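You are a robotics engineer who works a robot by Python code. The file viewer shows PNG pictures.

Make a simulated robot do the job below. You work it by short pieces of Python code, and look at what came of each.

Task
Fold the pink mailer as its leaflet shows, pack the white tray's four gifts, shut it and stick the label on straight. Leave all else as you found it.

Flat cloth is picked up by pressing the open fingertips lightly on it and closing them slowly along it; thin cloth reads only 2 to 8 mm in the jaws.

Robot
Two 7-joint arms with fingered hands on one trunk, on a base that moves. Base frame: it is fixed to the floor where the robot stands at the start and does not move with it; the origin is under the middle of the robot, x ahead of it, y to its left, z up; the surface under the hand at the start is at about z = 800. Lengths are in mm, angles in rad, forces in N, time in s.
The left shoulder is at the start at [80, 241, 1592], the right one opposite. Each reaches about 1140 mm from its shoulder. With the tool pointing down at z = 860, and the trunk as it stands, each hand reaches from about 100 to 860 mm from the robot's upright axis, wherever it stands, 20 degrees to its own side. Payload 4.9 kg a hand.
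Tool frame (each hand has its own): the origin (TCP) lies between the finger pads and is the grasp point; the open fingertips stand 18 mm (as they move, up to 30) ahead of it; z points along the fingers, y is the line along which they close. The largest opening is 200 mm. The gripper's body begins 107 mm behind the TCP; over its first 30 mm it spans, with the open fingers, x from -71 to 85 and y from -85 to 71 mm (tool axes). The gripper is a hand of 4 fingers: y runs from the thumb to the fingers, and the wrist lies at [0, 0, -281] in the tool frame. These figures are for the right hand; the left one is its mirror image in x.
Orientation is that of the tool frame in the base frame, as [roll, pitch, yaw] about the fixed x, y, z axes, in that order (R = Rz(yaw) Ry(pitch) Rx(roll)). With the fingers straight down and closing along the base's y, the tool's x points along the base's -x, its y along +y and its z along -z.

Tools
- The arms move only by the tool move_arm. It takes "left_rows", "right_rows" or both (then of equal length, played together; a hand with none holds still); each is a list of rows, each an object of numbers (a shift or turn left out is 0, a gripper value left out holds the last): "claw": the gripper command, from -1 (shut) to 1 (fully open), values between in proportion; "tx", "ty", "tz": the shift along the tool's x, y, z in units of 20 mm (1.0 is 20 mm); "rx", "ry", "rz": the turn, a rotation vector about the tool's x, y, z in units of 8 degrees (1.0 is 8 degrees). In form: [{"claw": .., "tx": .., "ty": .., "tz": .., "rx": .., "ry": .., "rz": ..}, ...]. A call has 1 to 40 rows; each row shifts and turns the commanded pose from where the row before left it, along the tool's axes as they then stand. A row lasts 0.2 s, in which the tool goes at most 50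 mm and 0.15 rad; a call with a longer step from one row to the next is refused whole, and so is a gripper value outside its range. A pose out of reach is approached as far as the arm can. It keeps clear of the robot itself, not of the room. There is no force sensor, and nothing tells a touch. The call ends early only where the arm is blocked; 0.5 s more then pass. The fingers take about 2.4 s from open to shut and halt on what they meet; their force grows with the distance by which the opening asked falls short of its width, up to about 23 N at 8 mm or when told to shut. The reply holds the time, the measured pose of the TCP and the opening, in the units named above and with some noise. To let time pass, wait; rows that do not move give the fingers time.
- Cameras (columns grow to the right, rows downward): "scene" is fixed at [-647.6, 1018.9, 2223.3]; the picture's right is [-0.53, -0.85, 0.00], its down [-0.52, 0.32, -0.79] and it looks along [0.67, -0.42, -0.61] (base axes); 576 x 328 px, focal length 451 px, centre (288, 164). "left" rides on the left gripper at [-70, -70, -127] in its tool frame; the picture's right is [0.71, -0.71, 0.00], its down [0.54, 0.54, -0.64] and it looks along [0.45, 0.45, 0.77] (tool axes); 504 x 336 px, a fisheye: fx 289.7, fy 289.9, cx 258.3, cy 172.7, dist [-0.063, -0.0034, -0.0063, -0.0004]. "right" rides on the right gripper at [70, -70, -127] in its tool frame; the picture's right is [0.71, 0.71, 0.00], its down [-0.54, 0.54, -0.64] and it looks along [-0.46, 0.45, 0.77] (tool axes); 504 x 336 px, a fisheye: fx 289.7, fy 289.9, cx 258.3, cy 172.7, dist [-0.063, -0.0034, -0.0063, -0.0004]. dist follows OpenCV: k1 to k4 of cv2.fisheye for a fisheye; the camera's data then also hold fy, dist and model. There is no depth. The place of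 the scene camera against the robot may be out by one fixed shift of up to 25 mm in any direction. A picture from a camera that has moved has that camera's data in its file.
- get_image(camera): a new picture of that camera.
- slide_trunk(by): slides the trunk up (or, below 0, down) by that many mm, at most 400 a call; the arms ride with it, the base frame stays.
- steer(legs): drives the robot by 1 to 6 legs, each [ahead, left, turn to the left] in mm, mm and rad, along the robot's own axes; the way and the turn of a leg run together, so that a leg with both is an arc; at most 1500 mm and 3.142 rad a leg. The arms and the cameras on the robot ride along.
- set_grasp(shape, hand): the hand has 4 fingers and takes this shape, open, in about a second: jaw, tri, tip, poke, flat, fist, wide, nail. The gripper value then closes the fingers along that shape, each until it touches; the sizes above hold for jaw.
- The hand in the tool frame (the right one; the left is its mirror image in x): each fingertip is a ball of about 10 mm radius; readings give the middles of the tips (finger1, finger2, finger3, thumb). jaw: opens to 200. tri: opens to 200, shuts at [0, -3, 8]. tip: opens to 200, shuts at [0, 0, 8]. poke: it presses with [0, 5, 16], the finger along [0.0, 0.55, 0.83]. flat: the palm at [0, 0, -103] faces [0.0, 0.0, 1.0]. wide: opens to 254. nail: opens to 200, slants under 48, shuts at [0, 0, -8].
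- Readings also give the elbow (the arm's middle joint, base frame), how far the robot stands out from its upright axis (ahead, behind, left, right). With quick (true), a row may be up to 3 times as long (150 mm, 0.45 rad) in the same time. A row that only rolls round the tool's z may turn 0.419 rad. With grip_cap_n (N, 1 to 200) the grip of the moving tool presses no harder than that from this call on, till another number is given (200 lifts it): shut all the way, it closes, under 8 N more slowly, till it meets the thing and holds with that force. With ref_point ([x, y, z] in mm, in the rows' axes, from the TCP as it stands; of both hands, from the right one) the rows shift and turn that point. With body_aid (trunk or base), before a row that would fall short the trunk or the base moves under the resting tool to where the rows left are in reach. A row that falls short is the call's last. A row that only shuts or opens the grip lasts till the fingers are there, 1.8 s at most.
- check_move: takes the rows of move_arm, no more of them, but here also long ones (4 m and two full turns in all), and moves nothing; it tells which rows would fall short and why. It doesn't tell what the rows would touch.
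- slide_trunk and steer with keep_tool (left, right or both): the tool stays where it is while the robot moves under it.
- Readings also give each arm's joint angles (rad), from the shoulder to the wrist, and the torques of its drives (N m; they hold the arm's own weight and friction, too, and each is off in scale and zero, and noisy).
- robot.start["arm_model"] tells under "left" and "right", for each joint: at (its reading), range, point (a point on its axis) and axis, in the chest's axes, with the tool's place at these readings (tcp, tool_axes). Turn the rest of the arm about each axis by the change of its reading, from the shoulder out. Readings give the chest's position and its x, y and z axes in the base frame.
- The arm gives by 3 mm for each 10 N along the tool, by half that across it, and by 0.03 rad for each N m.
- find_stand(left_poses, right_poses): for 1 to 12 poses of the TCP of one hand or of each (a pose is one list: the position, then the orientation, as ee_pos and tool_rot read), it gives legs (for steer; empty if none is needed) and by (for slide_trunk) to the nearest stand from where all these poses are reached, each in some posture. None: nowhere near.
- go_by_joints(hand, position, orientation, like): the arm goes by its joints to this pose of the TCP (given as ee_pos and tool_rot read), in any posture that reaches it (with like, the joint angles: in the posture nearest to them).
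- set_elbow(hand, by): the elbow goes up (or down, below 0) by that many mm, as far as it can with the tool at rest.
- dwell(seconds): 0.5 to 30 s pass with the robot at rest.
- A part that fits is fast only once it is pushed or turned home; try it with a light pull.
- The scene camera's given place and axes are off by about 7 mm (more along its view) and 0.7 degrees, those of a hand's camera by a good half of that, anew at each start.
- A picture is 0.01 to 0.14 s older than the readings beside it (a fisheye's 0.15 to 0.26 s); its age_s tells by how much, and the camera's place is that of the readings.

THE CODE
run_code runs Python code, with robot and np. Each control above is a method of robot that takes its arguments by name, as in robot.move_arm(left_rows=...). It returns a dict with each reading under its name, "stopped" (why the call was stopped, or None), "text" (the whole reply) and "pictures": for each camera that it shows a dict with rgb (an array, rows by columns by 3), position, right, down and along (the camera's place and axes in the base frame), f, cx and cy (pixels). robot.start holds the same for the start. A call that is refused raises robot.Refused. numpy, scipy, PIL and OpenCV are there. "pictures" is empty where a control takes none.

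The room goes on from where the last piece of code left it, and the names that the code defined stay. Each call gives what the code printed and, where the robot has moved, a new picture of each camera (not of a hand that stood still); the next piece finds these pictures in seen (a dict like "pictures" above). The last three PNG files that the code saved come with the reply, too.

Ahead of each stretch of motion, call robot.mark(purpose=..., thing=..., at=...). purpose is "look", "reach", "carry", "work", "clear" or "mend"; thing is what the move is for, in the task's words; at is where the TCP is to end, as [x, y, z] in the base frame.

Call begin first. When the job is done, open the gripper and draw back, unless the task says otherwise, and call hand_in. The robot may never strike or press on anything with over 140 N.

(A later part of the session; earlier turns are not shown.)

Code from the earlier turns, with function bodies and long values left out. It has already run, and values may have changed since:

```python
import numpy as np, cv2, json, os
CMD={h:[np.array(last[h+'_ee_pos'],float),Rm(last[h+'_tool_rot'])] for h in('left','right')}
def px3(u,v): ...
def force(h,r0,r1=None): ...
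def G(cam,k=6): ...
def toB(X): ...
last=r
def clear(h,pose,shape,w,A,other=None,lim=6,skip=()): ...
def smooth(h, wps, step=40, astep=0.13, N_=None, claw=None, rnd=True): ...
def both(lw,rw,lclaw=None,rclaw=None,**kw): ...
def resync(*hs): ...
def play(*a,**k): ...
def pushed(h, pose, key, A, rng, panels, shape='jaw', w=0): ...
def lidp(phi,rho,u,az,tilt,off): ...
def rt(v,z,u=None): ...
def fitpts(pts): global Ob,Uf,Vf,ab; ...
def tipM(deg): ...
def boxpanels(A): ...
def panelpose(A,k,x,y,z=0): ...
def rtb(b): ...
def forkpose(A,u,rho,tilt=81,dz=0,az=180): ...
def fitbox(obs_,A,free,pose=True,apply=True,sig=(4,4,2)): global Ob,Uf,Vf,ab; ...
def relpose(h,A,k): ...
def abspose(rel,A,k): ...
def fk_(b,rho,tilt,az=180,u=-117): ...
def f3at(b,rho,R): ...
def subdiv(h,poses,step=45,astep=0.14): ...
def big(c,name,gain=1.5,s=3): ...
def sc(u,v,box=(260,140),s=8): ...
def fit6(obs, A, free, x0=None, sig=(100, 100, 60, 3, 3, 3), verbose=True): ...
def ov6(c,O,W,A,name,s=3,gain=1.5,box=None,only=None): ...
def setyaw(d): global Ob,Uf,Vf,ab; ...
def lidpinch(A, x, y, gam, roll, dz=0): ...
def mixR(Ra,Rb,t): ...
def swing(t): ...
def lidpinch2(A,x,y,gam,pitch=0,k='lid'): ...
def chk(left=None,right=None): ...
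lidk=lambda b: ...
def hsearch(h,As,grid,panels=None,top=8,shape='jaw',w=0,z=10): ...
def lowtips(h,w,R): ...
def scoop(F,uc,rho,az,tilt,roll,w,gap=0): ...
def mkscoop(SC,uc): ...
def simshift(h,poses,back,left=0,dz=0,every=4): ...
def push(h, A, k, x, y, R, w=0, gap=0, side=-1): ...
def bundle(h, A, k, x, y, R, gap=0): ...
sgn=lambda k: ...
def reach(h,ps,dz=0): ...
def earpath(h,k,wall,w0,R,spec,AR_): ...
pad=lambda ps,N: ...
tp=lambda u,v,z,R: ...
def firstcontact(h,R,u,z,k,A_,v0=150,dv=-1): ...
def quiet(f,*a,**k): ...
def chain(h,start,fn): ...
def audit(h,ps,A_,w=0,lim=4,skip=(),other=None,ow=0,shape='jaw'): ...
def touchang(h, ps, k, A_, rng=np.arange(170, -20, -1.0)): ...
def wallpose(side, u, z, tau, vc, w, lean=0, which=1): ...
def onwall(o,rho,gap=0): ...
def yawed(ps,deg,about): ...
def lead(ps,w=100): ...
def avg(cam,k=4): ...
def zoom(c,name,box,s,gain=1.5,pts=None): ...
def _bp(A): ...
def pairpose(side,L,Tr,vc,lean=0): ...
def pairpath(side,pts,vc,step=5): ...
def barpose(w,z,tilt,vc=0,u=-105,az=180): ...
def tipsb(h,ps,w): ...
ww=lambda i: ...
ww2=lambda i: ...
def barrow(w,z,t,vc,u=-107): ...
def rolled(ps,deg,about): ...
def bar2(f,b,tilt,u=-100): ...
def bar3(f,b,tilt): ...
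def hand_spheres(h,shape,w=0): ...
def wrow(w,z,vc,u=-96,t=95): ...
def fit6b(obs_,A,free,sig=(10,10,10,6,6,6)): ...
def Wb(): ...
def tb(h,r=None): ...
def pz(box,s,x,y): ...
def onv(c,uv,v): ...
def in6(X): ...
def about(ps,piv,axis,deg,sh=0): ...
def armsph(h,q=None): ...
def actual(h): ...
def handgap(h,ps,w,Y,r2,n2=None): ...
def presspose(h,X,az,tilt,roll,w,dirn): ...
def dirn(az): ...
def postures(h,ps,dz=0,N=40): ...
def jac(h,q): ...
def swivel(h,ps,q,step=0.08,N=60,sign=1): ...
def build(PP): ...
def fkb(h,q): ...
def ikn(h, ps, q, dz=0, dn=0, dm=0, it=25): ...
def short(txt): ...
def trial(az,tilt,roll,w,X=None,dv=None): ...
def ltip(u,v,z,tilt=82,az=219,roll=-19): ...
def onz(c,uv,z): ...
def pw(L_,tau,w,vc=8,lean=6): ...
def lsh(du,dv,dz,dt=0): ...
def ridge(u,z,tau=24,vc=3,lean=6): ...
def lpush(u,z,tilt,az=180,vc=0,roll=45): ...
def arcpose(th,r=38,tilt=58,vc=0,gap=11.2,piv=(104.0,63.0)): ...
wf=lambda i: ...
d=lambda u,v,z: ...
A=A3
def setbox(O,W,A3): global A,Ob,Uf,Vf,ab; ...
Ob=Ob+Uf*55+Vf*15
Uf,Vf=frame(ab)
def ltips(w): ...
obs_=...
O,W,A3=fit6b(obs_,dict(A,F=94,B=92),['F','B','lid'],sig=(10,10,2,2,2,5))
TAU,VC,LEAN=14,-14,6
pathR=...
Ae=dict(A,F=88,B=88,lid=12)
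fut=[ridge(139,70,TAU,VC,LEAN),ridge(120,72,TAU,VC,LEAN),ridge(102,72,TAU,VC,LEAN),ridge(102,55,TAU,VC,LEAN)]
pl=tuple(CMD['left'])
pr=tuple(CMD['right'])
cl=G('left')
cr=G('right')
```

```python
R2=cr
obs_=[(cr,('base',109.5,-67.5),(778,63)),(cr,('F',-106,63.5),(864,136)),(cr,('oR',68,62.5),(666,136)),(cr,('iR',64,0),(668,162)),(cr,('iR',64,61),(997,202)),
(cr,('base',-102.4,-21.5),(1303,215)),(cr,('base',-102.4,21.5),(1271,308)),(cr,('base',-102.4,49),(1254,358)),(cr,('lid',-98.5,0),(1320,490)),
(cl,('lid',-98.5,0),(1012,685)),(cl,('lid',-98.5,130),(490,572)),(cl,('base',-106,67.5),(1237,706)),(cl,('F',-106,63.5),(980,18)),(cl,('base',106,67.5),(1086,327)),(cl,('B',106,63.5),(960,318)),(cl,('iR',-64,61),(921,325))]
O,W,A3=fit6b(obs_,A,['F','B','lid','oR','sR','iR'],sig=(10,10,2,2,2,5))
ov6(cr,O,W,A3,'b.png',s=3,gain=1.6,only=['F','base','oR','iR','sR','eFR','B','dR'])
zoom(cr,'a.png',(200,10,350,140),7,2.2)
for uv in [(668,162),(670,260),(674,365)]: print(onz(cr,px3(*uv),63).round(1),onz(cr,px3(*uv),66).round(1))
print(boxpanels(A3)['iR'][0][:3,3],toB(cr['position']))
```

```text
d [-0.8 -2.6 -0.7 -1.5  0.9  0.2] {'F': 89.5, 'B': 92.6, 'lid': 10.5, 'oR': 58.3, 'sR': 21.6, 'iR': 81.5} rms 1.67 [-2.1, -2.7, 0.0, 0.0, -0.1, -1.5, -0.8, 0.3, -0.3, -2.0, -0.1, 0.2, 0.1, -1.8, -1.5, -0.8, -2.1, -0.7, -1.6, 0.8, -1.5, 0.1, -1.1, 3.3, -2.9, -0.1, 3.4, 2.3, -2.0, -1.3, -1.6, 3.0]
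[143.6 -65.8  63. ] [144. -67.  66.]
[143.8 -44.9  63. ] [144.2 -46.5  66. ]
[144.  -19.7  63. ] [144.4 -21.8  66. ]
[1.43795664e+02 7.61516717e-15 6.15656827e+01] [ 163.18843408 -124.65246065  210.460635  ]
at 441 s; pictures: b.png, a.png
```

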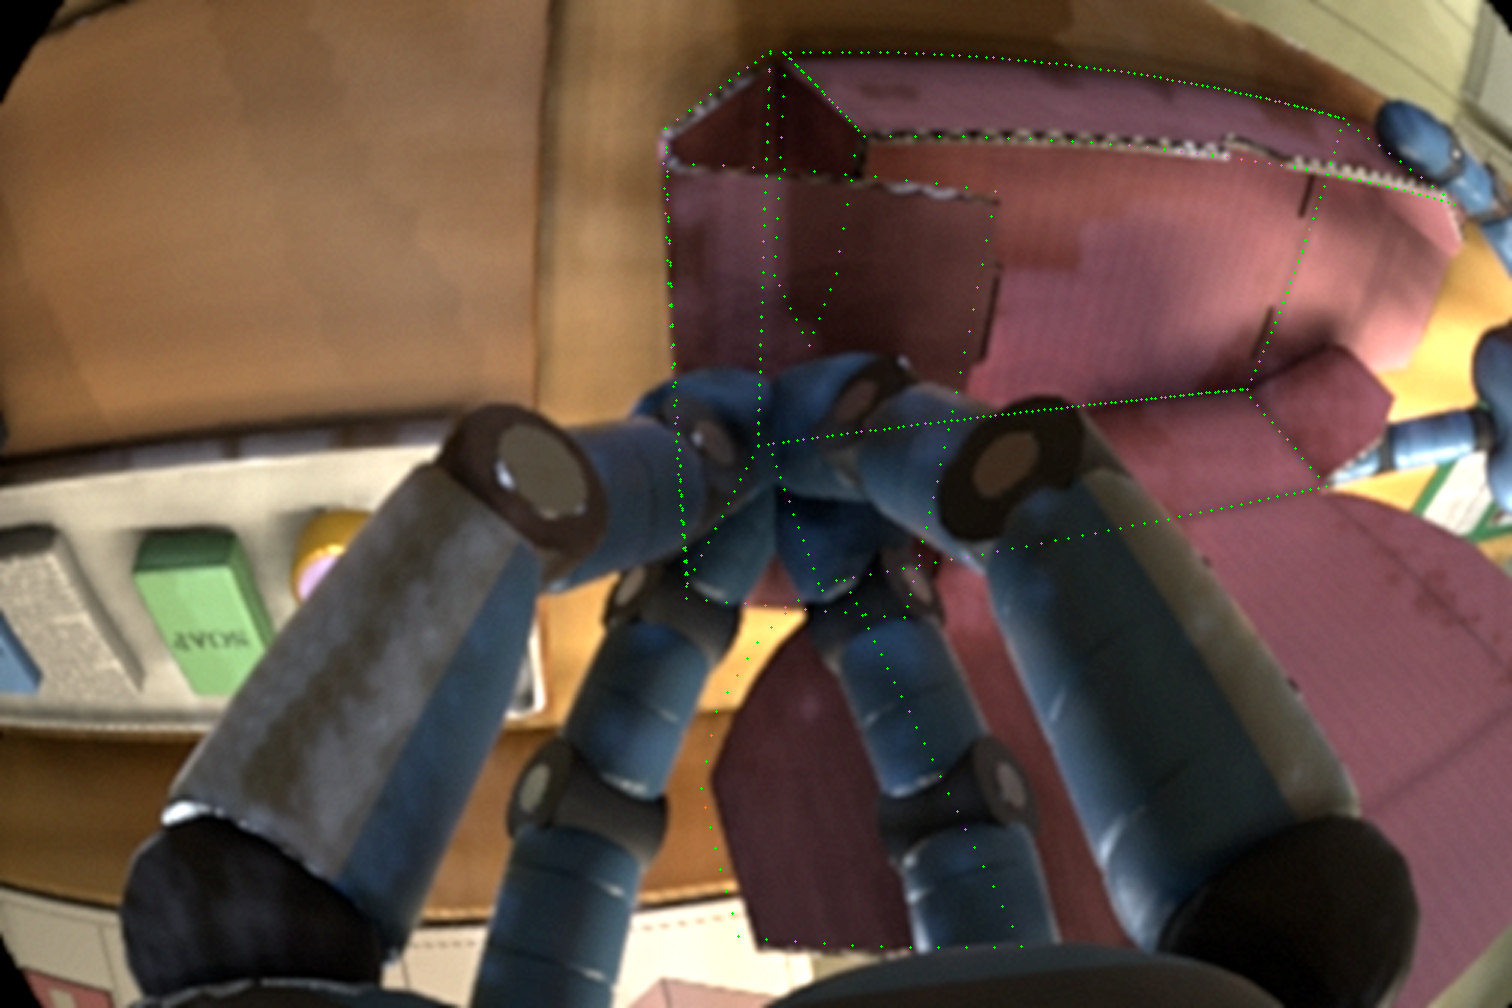

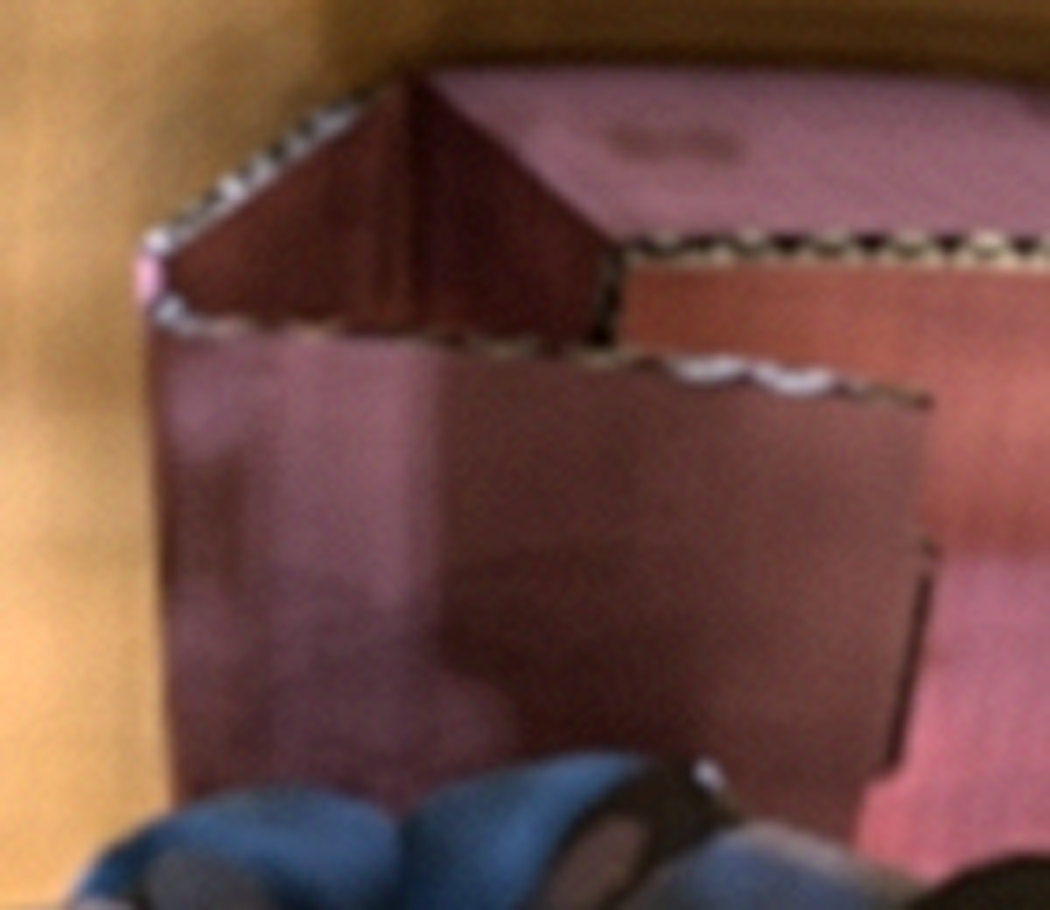

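```python
rg=lambda u,z: ridge(u,z,TAU,VC,LEAN)
path=[rg(145.3,83),rg(145.3,77.5),rg(143.8,73)]
for ph in (66,71,76,81,86,91,96): path.append(rg(111.8+67*np.cos(np.radians(ph)),13.9+66.5*np.sin(np.radians(ph))))
path+=[rg(105,76),rg(105.2,72)]
print(short(chk(right=path)))
robot.mark(purpose='work',thing='pink mailer: roll the right wall up and press its top',at=[float(x) for x in path[-1][0]])
r00=last; r=play(right=path); print(tb('left'),tb('right'),force('right',r00))
cl=G('left'); cr=G('right'); zoom(cl,'a.png',(230,0,420,150),7,1.8); zoom(cr,'b.png',(150,0,400,170),5,2.0)
```

```text
every row is in reach
  >> right joints allow a turn about the tool's z of: [3.84, -2.269]
left [620.6 134.  921.7] err [ 0.4 -2.1 -0.5] [-0.2  0.1 -0.1] w 184.1 wide q [ 0.94  0.05 -0.84  1.41  1.7  -1.55 -0.92]
right [688.8 -61.8 887.4] err [-0.1  1.4  3. ] [-0.2 -0.1  0.1] w 0.0 jaw q [ 0.33  0.17 -0.36  1.9   0.34 -1.96 -0.78]
t 446.3 stopped None
[[-109.7  -71.9  191.6]
 [-110.5   74.   192.9]
 [ -95.1   76.6   42.1]
 [ -94.2  -77.9   42.9]] [[ 89.1 -20.4  76.8]
 [ 88.1  -6.8  76.8]
 [102.2  -6.3  74.4]
 [102.7 -19.7  73.9]] [ 1.1 -0.2  9.4]
at 448 s; pictures: scene, right, a.png, b.png
```

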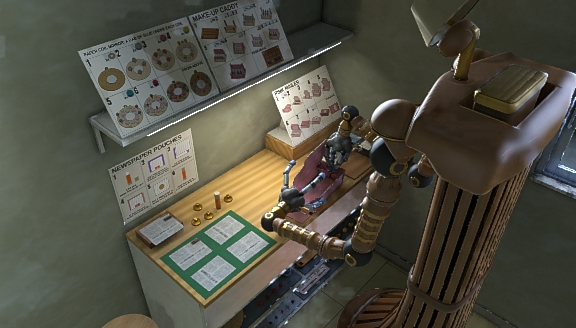

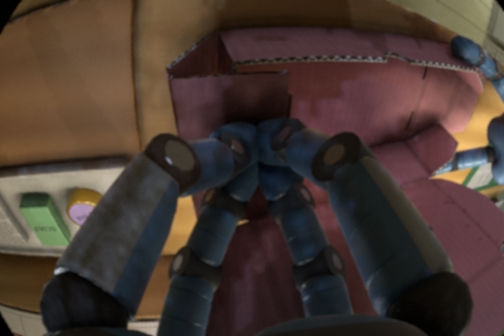

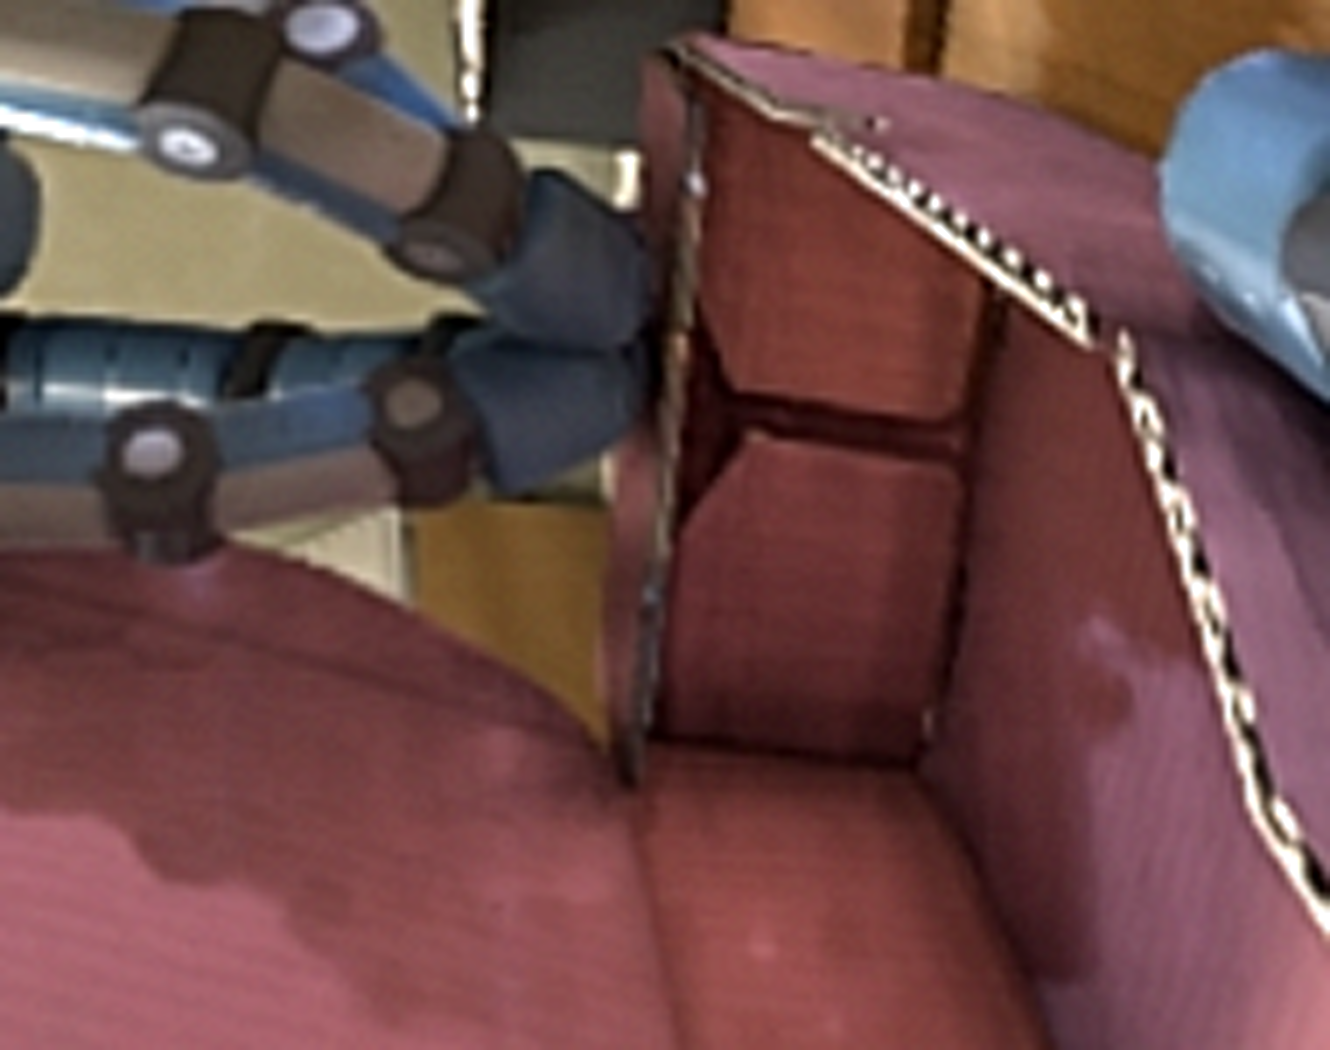

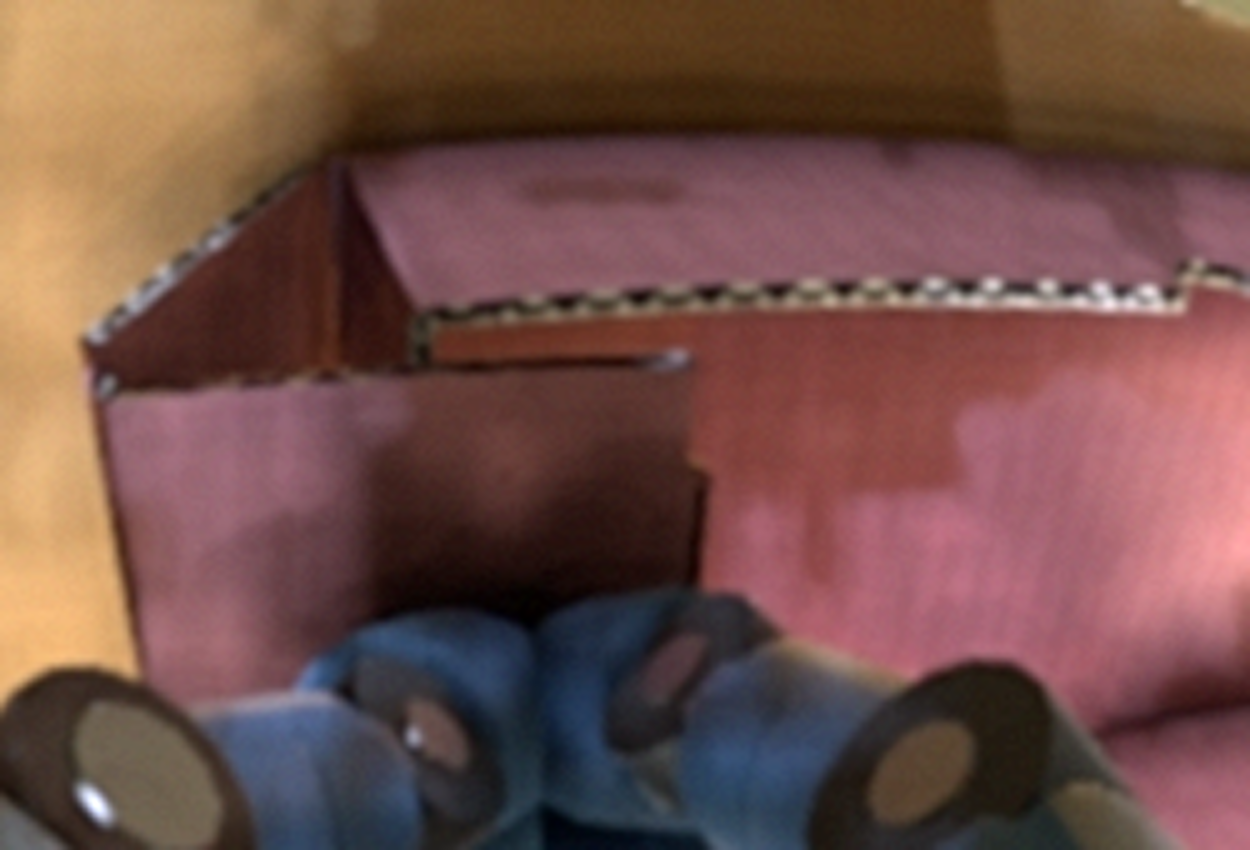

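```python
pl=(CMD['left'][0]+d(0,1.5,1.5),CMD['left'][1],209/127-1)
rt=lambda u,z,tau: ridge(u,z,tau,VC,LEAN)
path=smooth('right',[rt(108,90,16),rt(140,96,32),rt(163,82,47)],step=20,astep=0.1)
audit('right',path,dict(A3,F=88,B=88),lim=4)
fut=[rt(151,70,47),rt(130,77,30),rt(105,80,12),rt(105,56,12)]
print(len(path),short(chk(right=path+fut)))
```

```text
right 0 [103. -15.  99.] [('iR', 'thtip', -1), ('iR', 'f1tip', -1), ('iR', 'f2tip', 0)]
7 every row is in reach
at 450 s; pictures: scene
```

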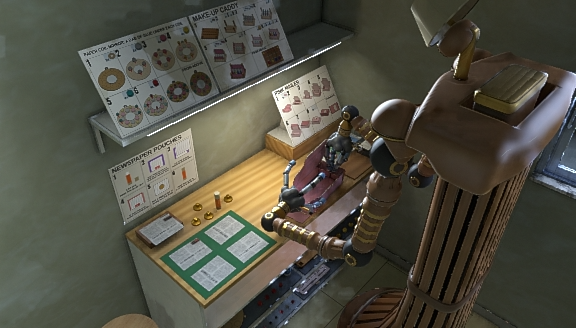

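```python
path=smooth('right',[rt(108,96,16),rt(140,100,32),rt(163,82,47)],step=20,astep=0.1)
pr=tuple(CMD['right'])
robot.mark(purpose='mend',thing='pink mailer: right wall top',at=[float(x) for x in path[-1][0]])
r=play(left=[pl],right=[pr,pr]+path); print(tb('left'),tb('right'))
cl=G('left'); cr=G('right'); zoom(cl,'a.png',(0,0,504,336),3,1.6); zoom(cr,'b.png',(0,0,504,336),3,1.6)
```

```text
>> left joints allow a turn about the tool's z of: [2.094, -3.84]
  >> right joints allow a turn about the tool's z of: [3.84, -2.094]
left [620.7 135.5 924.3] err [-0.8 -1.2  0.6] [ 0.   0.1 -0.1] w 187.5 wide q [ 0.94  0.05 -0.83  1.42  1.7  -1.55 -0.9 ]
right [ 712.9 -122.5  894.6] err [-1.  -0.6 -1. ] [ 0.1 -0.  -0.1] w 0.0 jaw q [ 0.55  0.28 -0.24  1.56  0.94 -2.01 -0.97]
t 453.1 stopped None
[[-110.7  -73.8  195.5]
 [-111.    77.2  196.6]
 [ -97.2   80.6   42.7]
 [ -96.5  -77.7   43.5]] [[152.2 -22.8  90.5]
 [151.1  -9.8  90.9]
 [161.5  -8.3  81.9]
 [162.  -21.4  80.7]]
at 455 s; pictures: scene, right, a.png, b.png
```

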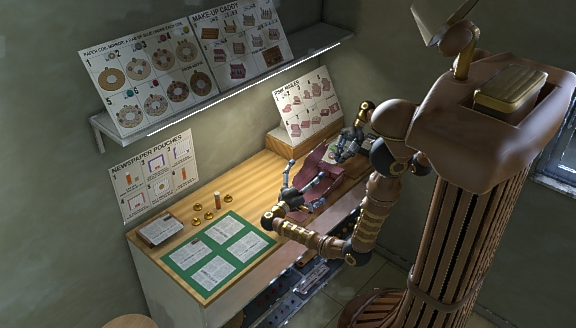

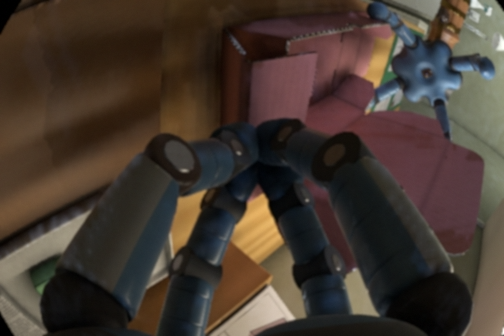

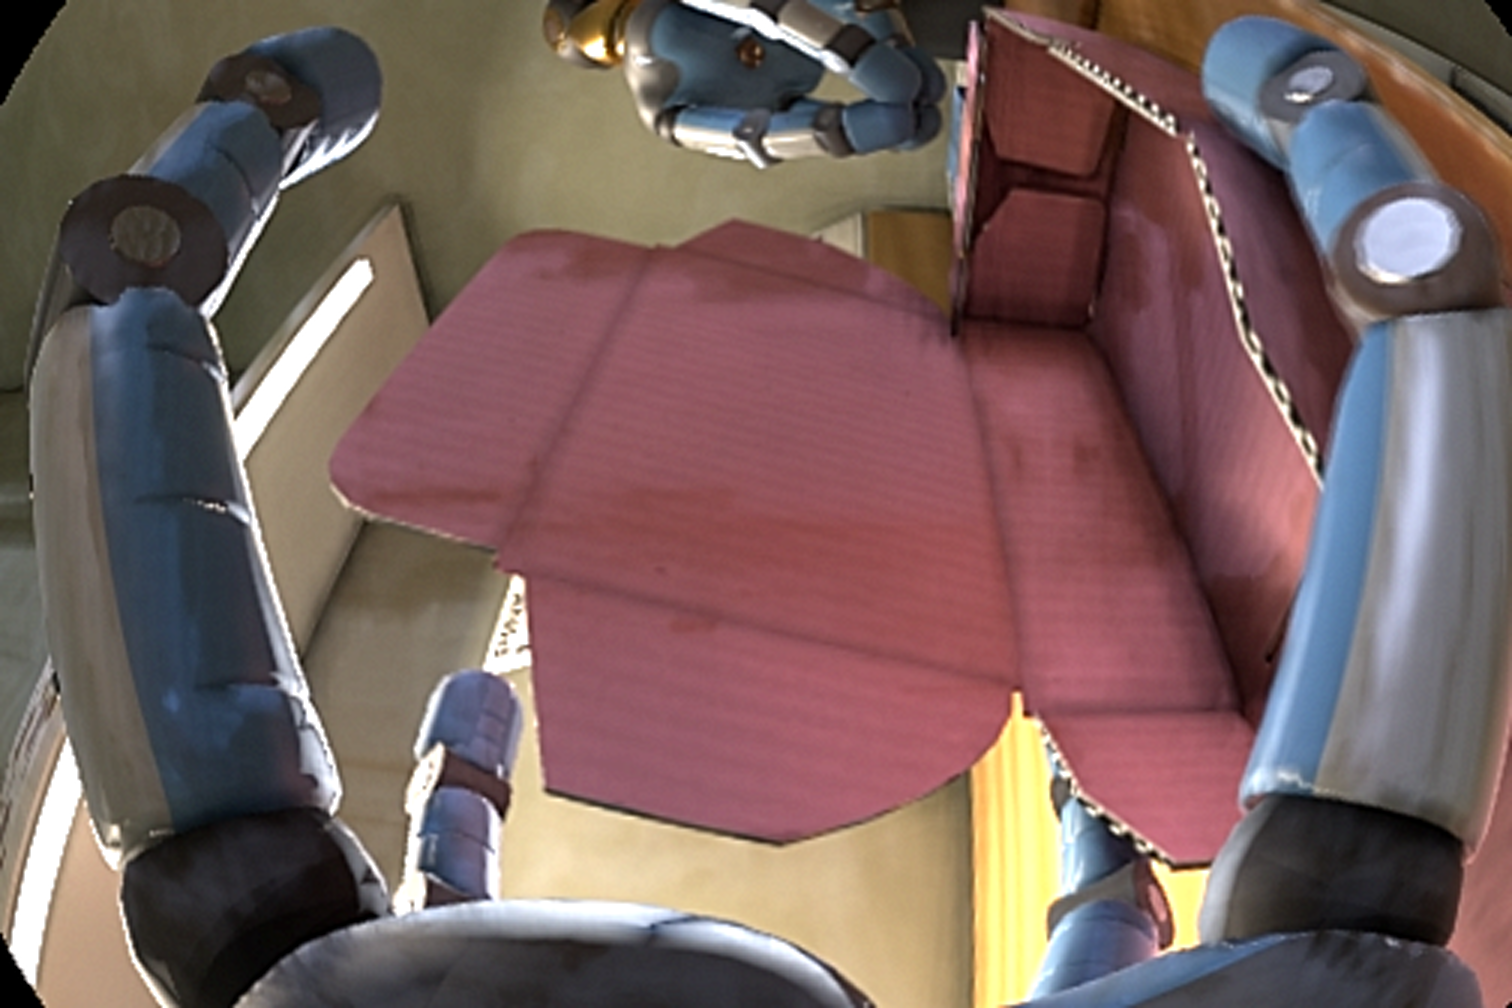

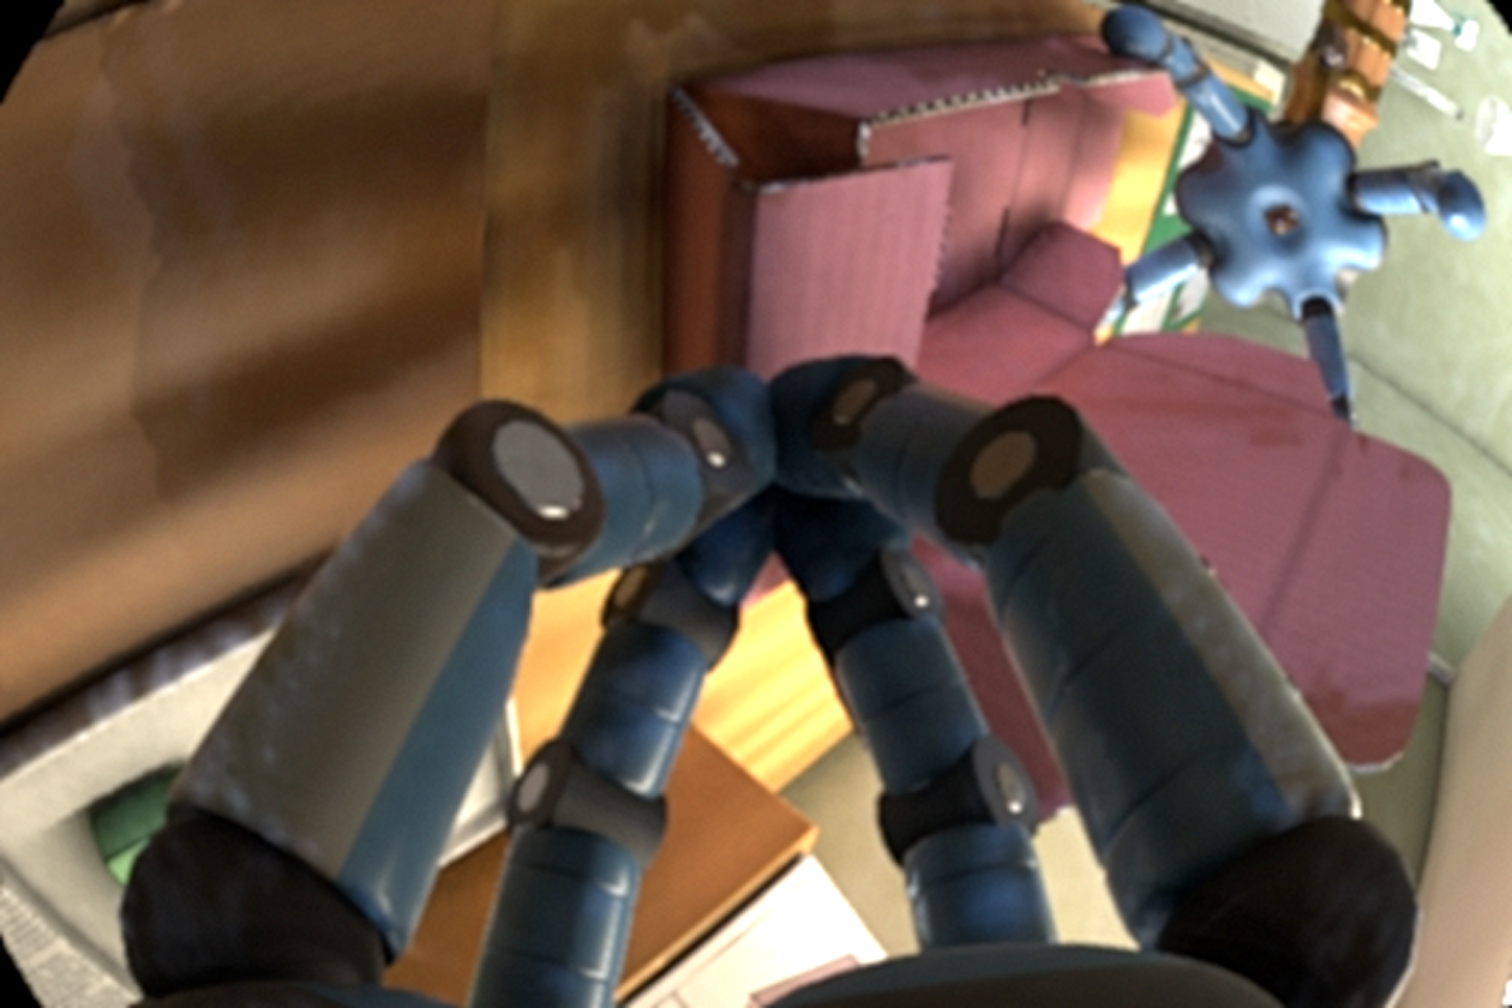

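```python
obs_=[(cr,('base',109.5,-67.5),(678,90)),(cr,('F',-106,63.5),(864,126)),(cr,('oR',68,62.5),(733,162)),(cr,('iR',64,0),(756,189)),(cr,('iR',64,61),(949,159)),
(cr,('base',-102.4,21.5),(1007,209)),(cr,('base',-102.4,49),(1000,259)),(cr,('lid',-98.5,0),(1095,343)),(cr,('base',-106,67.5),(1000,282)),
(cl,('lid',-98.5,0),(1016,690)),(cl,('lid',-98.5,130),(497,567)),(cl,('base',-106,67.5),(1238,710)),(cl,('F',-106,63.5),(988,10)),(cl,('base',106,67.5),(1088,327)),(cl,('B',106,63.5),(964,318)),(cl,('iR',-64,61),(955,333))]
O,W,A3=fit6b(obs_,A3,['F','B','lid','oR','sR','iR'],sig=(10,10,1,1,1,5))
M=boxpanels(A3)['iR'][0]; print('ridge',toB(O+W@M[:3,3]), 'hinge',toB(O+W@[109.5,0,0]))
zoom(cr,'a.png',(200,10,350,140),7,2.2)
for uv in [(756,189),(751,300),(748,365)]: print(onz(cr,px3(*uv),60).round(1),onz(cr,px3(*uv),63).round(1))
```

```text
d [-0.2  1.2  0.3 -1.1  0.9  0.1] {'F': 85.8, 'B': 92.4, 'lid': 11.1, 'oR': 62.3, 'sR': 7.5, 'iR': 105.6} rms 2.03 [-3.5, -3.2, 1.6, -0.4, -0.2, -0.9, -1.4, 0.5, -0.1, -2.8, 0.7, -1.7, -1.7, -2.1, -0.1, 0.5, -4.0, 1.3, -2.1, -0.5, -1.8, 0.0, -1.4, 2.3, -3.6, 0.2, 3.4, 3.1, -2.6, -0.7, -1.4, 3.1]
ridge [142.34518275   2.763559    61.24745297] hinge [109.31317663   1.48971021  -1.51447934]
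[137.8 -59.8  60. ] [141.1 -61.6  63. ]
[136.8 -34.1  60. ] [140.1 -36.6  63. ]
[136.2 -17.3  60. ] [139.6 -20.3  63. ]
at 455 s; pictures: a.png
```

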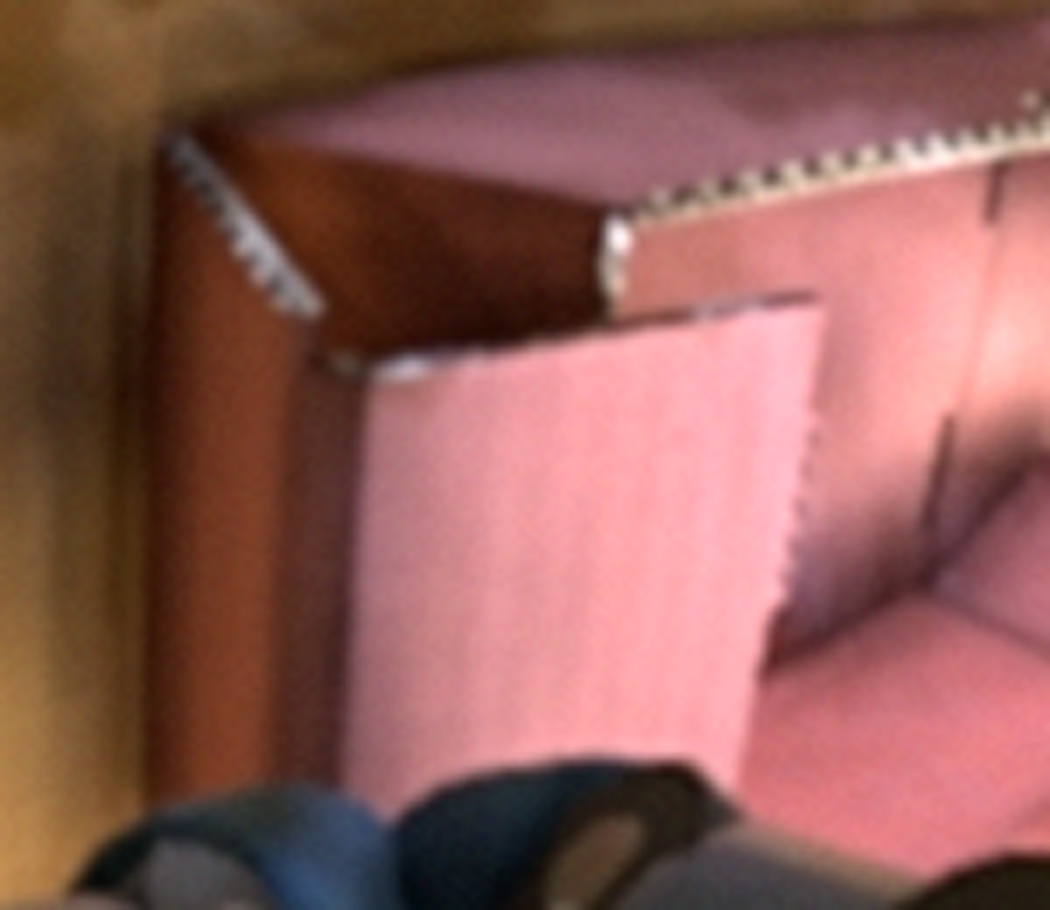

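```python
def onridge(ph,r_,psi,tau):
    k=(47-tau)/35; c=np.array([109.4+r_*np.cos(np.radians(ph)),-1.2+r_*np.sin(np.radians(ph))])
    b=c+10*np.array([np.cos(np.radians(psi)),np.sin(np.radians(psi))])+[1.2+1.1*k,0.7+1.8*k]
    return rt(b[0],b[1],tau)
path=[onridge(63,79,47,47),onridge(64.6,73,47,47),onridge(66,69.5,47,47)]
for ph in (70,75,80,85,90,94): path.append(onridge(ph,68-(ph-70)*0.04,ph-18,47-(ph-65)))
path+=[onridge(95.5,66,82,12)]
print(short(chk(right=path)))
robot.mark(purpose='work',thing='pink mailer: roll the right wall up',at=[float(x) for x in path[-1][0]])
r=play(right=path); print(tb('left'),tb('right'),force('right',r00))
cl=G('left'); cr=G('right'); zoom(cl,'a.png',(230,0,420,150),7,1.8); zoom(cr,'b.png',(150,0,400,170),5,2.0)
```

```text
every row is in reach
  >> right joints allow a turn about the tool's z of: [3.84, -2.269]
left [620.7 135.2 923.6] err [-0.8 -1.5 -0.1] [ 0. -0. -0.] w 186.5 wide q [ 0.94  0.05 -0.83  1.42  1.7  -1.54 -0.91]
right [689.9 -63.8 889.7] err [0.5 0.5 0.6] [ 0.1 -0.3 -0.1] w 0.0 jaw q [ 0.39  0.18 -0.45  1.91  0.32 -1.96 -0.75]
t 459.8 stopped None
[[-110.4  -74.2  194.5]
 [-110.9   76.9  196.1]
 [ -97.6   80.1   42.5]
 [ -97.1  -77.3   42.7]] [[ 91.6 -20.1  78.8]
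 [ 91.3  -7.   78.7]
 [105.   -6.3  77.4]
 [105.2 -18.7  77.5]] [ 1.8 -2.9  6.4]
at 462 s; pictures: scene, right, a.png, b.png
```

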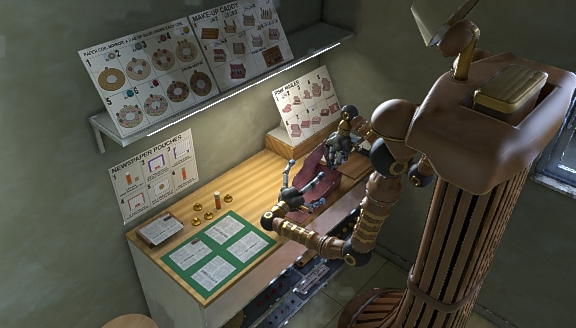

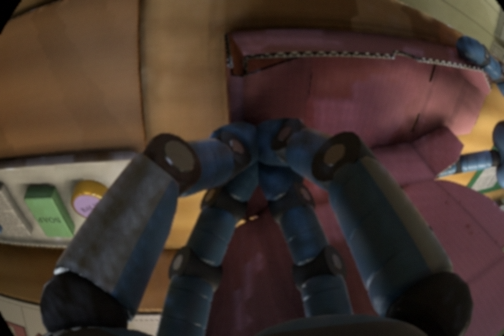

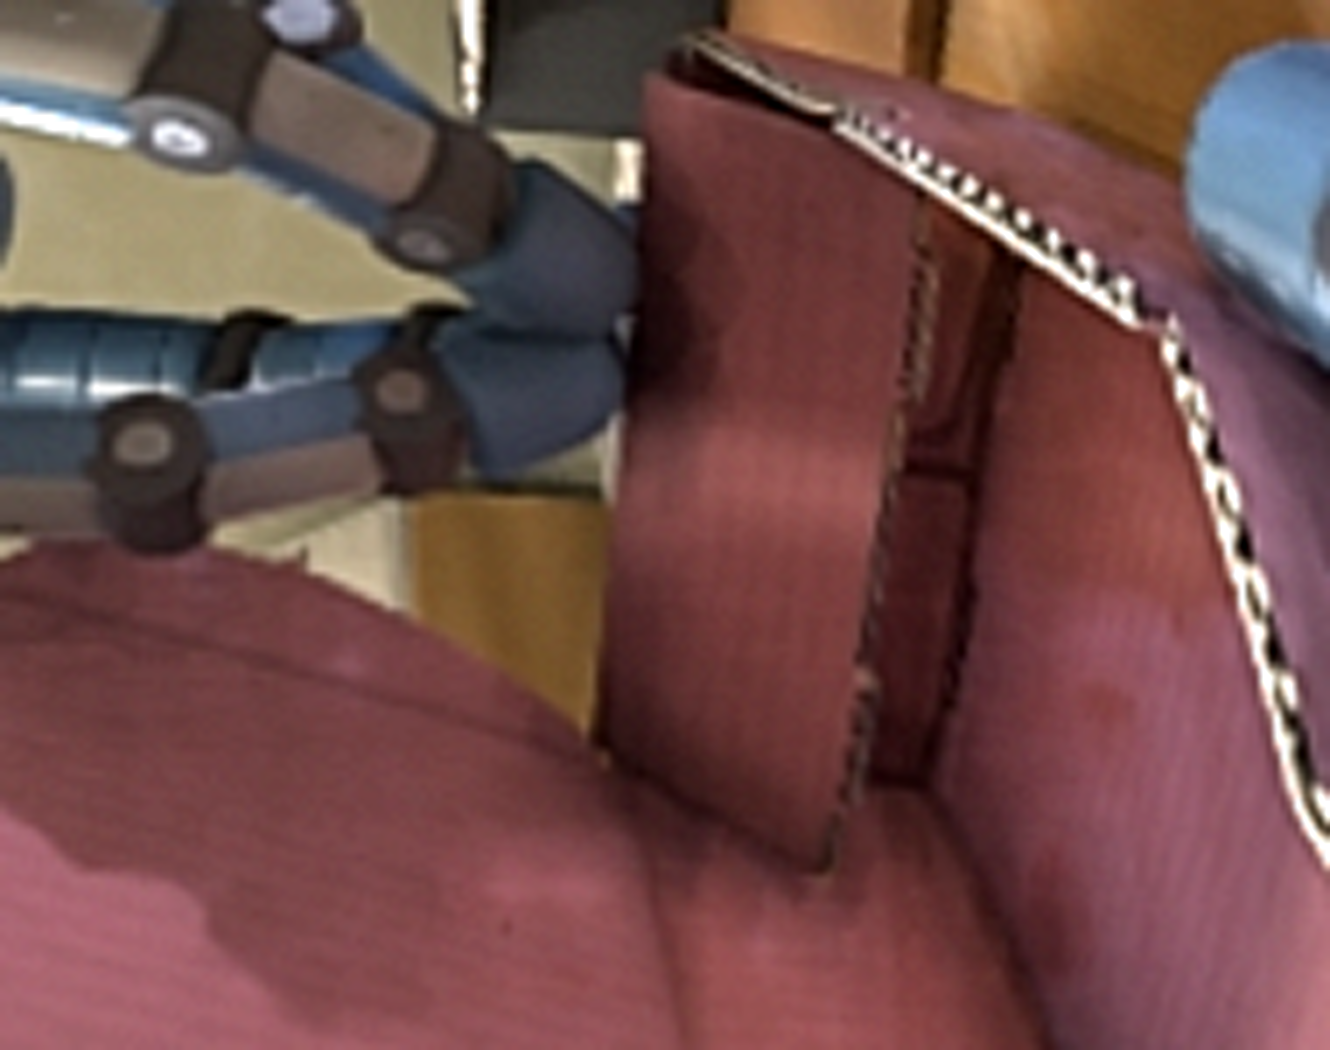

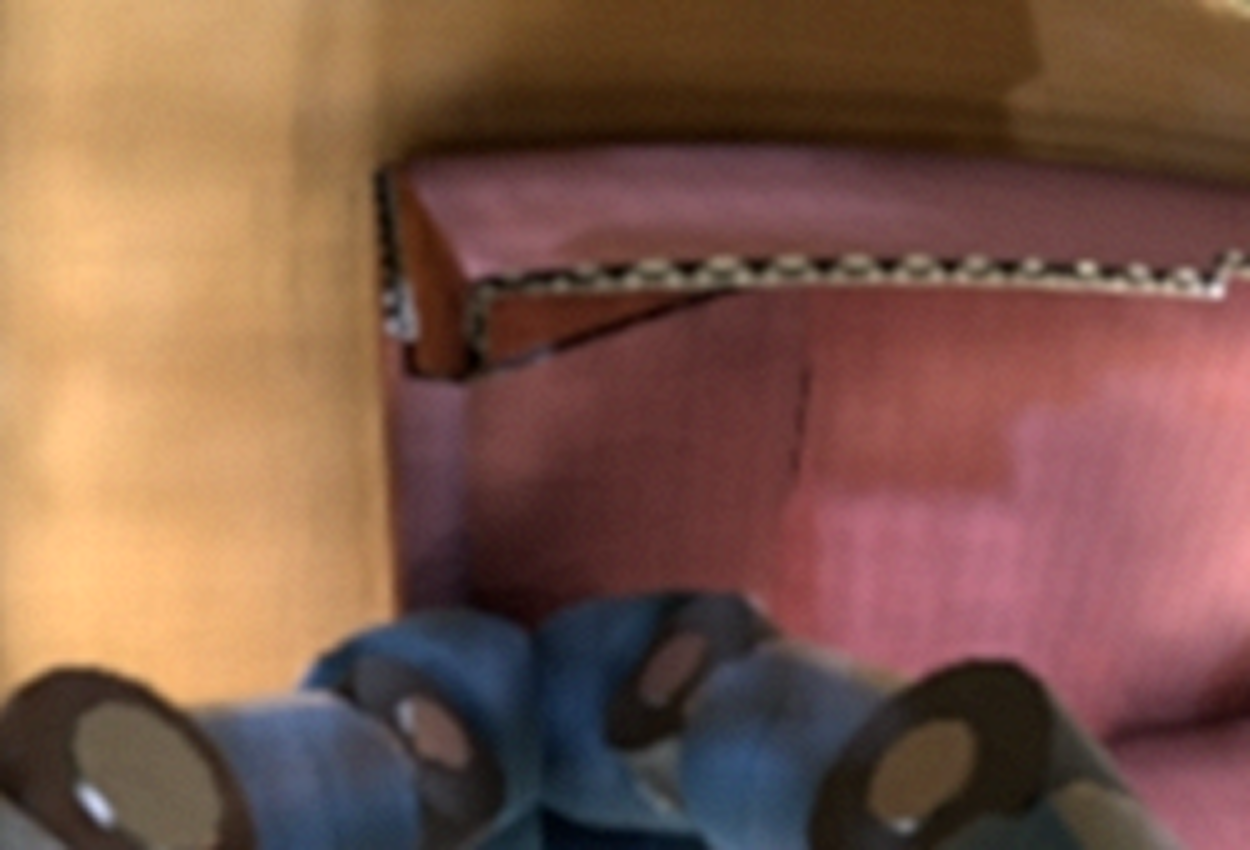

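```python
f=lambda x,y:(150+(x+.5)/5-.5,(y+.5)/5-.5)
for nme,xy,z in [('base corner',(385,172),-1),('outer top',(402,335),62),('strip outer',(398,500),62.5),('ridge',(467,400),67.5),('ridge',(467,590),67.5),('F corner',(480,290),63)]:
    print(nme,onz(cr,f(*xy),z).round(1))
def theta(c,uv,piv=(104,66.5),L=64):
    # angle of the inner wall from the tab edge seen at uv
    best=min(np.arange(-10,90,.25),key=lambda t:abs(onz(c,uv,piv[1]-L*np.cos(np.radians(t)))[0]-(piv[0]-L*np.sin(np.radians(t)))))
    return best
print(theta(cr,f(803,420)))
```

```text
base corner [102.4 -61.3  -1. ]
outer top [108.1 -63.5  62. ]
strip outer [109.1 -43.3  62.5]
ridge [102.2 -57.8  67.5]
ridge [102.3 -33.5  67.5]
F corner [100.1 -68.4  63. ]
59.0
at 462 s; pictures: none, as the robot has not moved
```

```python
Ob=Ob-Uf*6.3
print(tb('right'), toB(CMD['right'][0]))
path=[rt(110.5,74,11),rt(109,71,10),rt(107.5,68,9),rt(106,65,8),rt(105.2,62,8)]
print(toB(path[0][0]),short(chk(right=path)))
robot.mark(purpose='work',thing='pink mailer: press the right wall top down',at=[float(x) for x in path[-1][0]])
r=play(right=path); print(tb('left'),tb('right'),force('right',r00))
cl=G('left'); cr=G('right'); zoom(cl,'a.png',(230,0,420,150),7,1.8); zoom(cr,'b.png',(150,0,400,170),5,2.0)
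```

```text
[[ 97.9 -20.1  78.8]
 [ 97.6  -7.   78.7]
 [111.3  -6.3  77.4]
 [111.5 -18.7  77.5]] [107.81265686 -14.97162745  86.14324741]
[105.08531958 -14.96189609  83.15182997] every row is in reach
  >> right joints allow a turn about the tool's z of: [3.84, -2.269]
left [620.  135.3 924.5] err [-1.5 -1.4  0.8] [ 0.  -0.2  0. ] w 186.7 wide q [ 0.94  0.06 -0.84  1.41  1.7  -1.54 -0.91]
right [687.4 -58.7 888.4] err [ 1.3 -2.2 14.5] [-0.3 -0.9  0. ] w 0.0 jaw q [ 0.37  0.18 -0.48  1.92  0.23 -1.96 -0.73]
t 465.5 stopped None
[[-104.5  -74.9  195.3]
 [-105.1   76.1  197.2]
 [ -93.    79.4   43.3]
 [ -91.   -77.7   43.5]] [[ 92.8 -20.2  76.7]
 [ 92.5  -6.5  77.1]
 [105.5  -6.2  77.7]
 [106.5 -18.9  76.5]] [-1.1 -6.7 37.6]
at 468 s; pictures: scene, right, a.png, b.png
```

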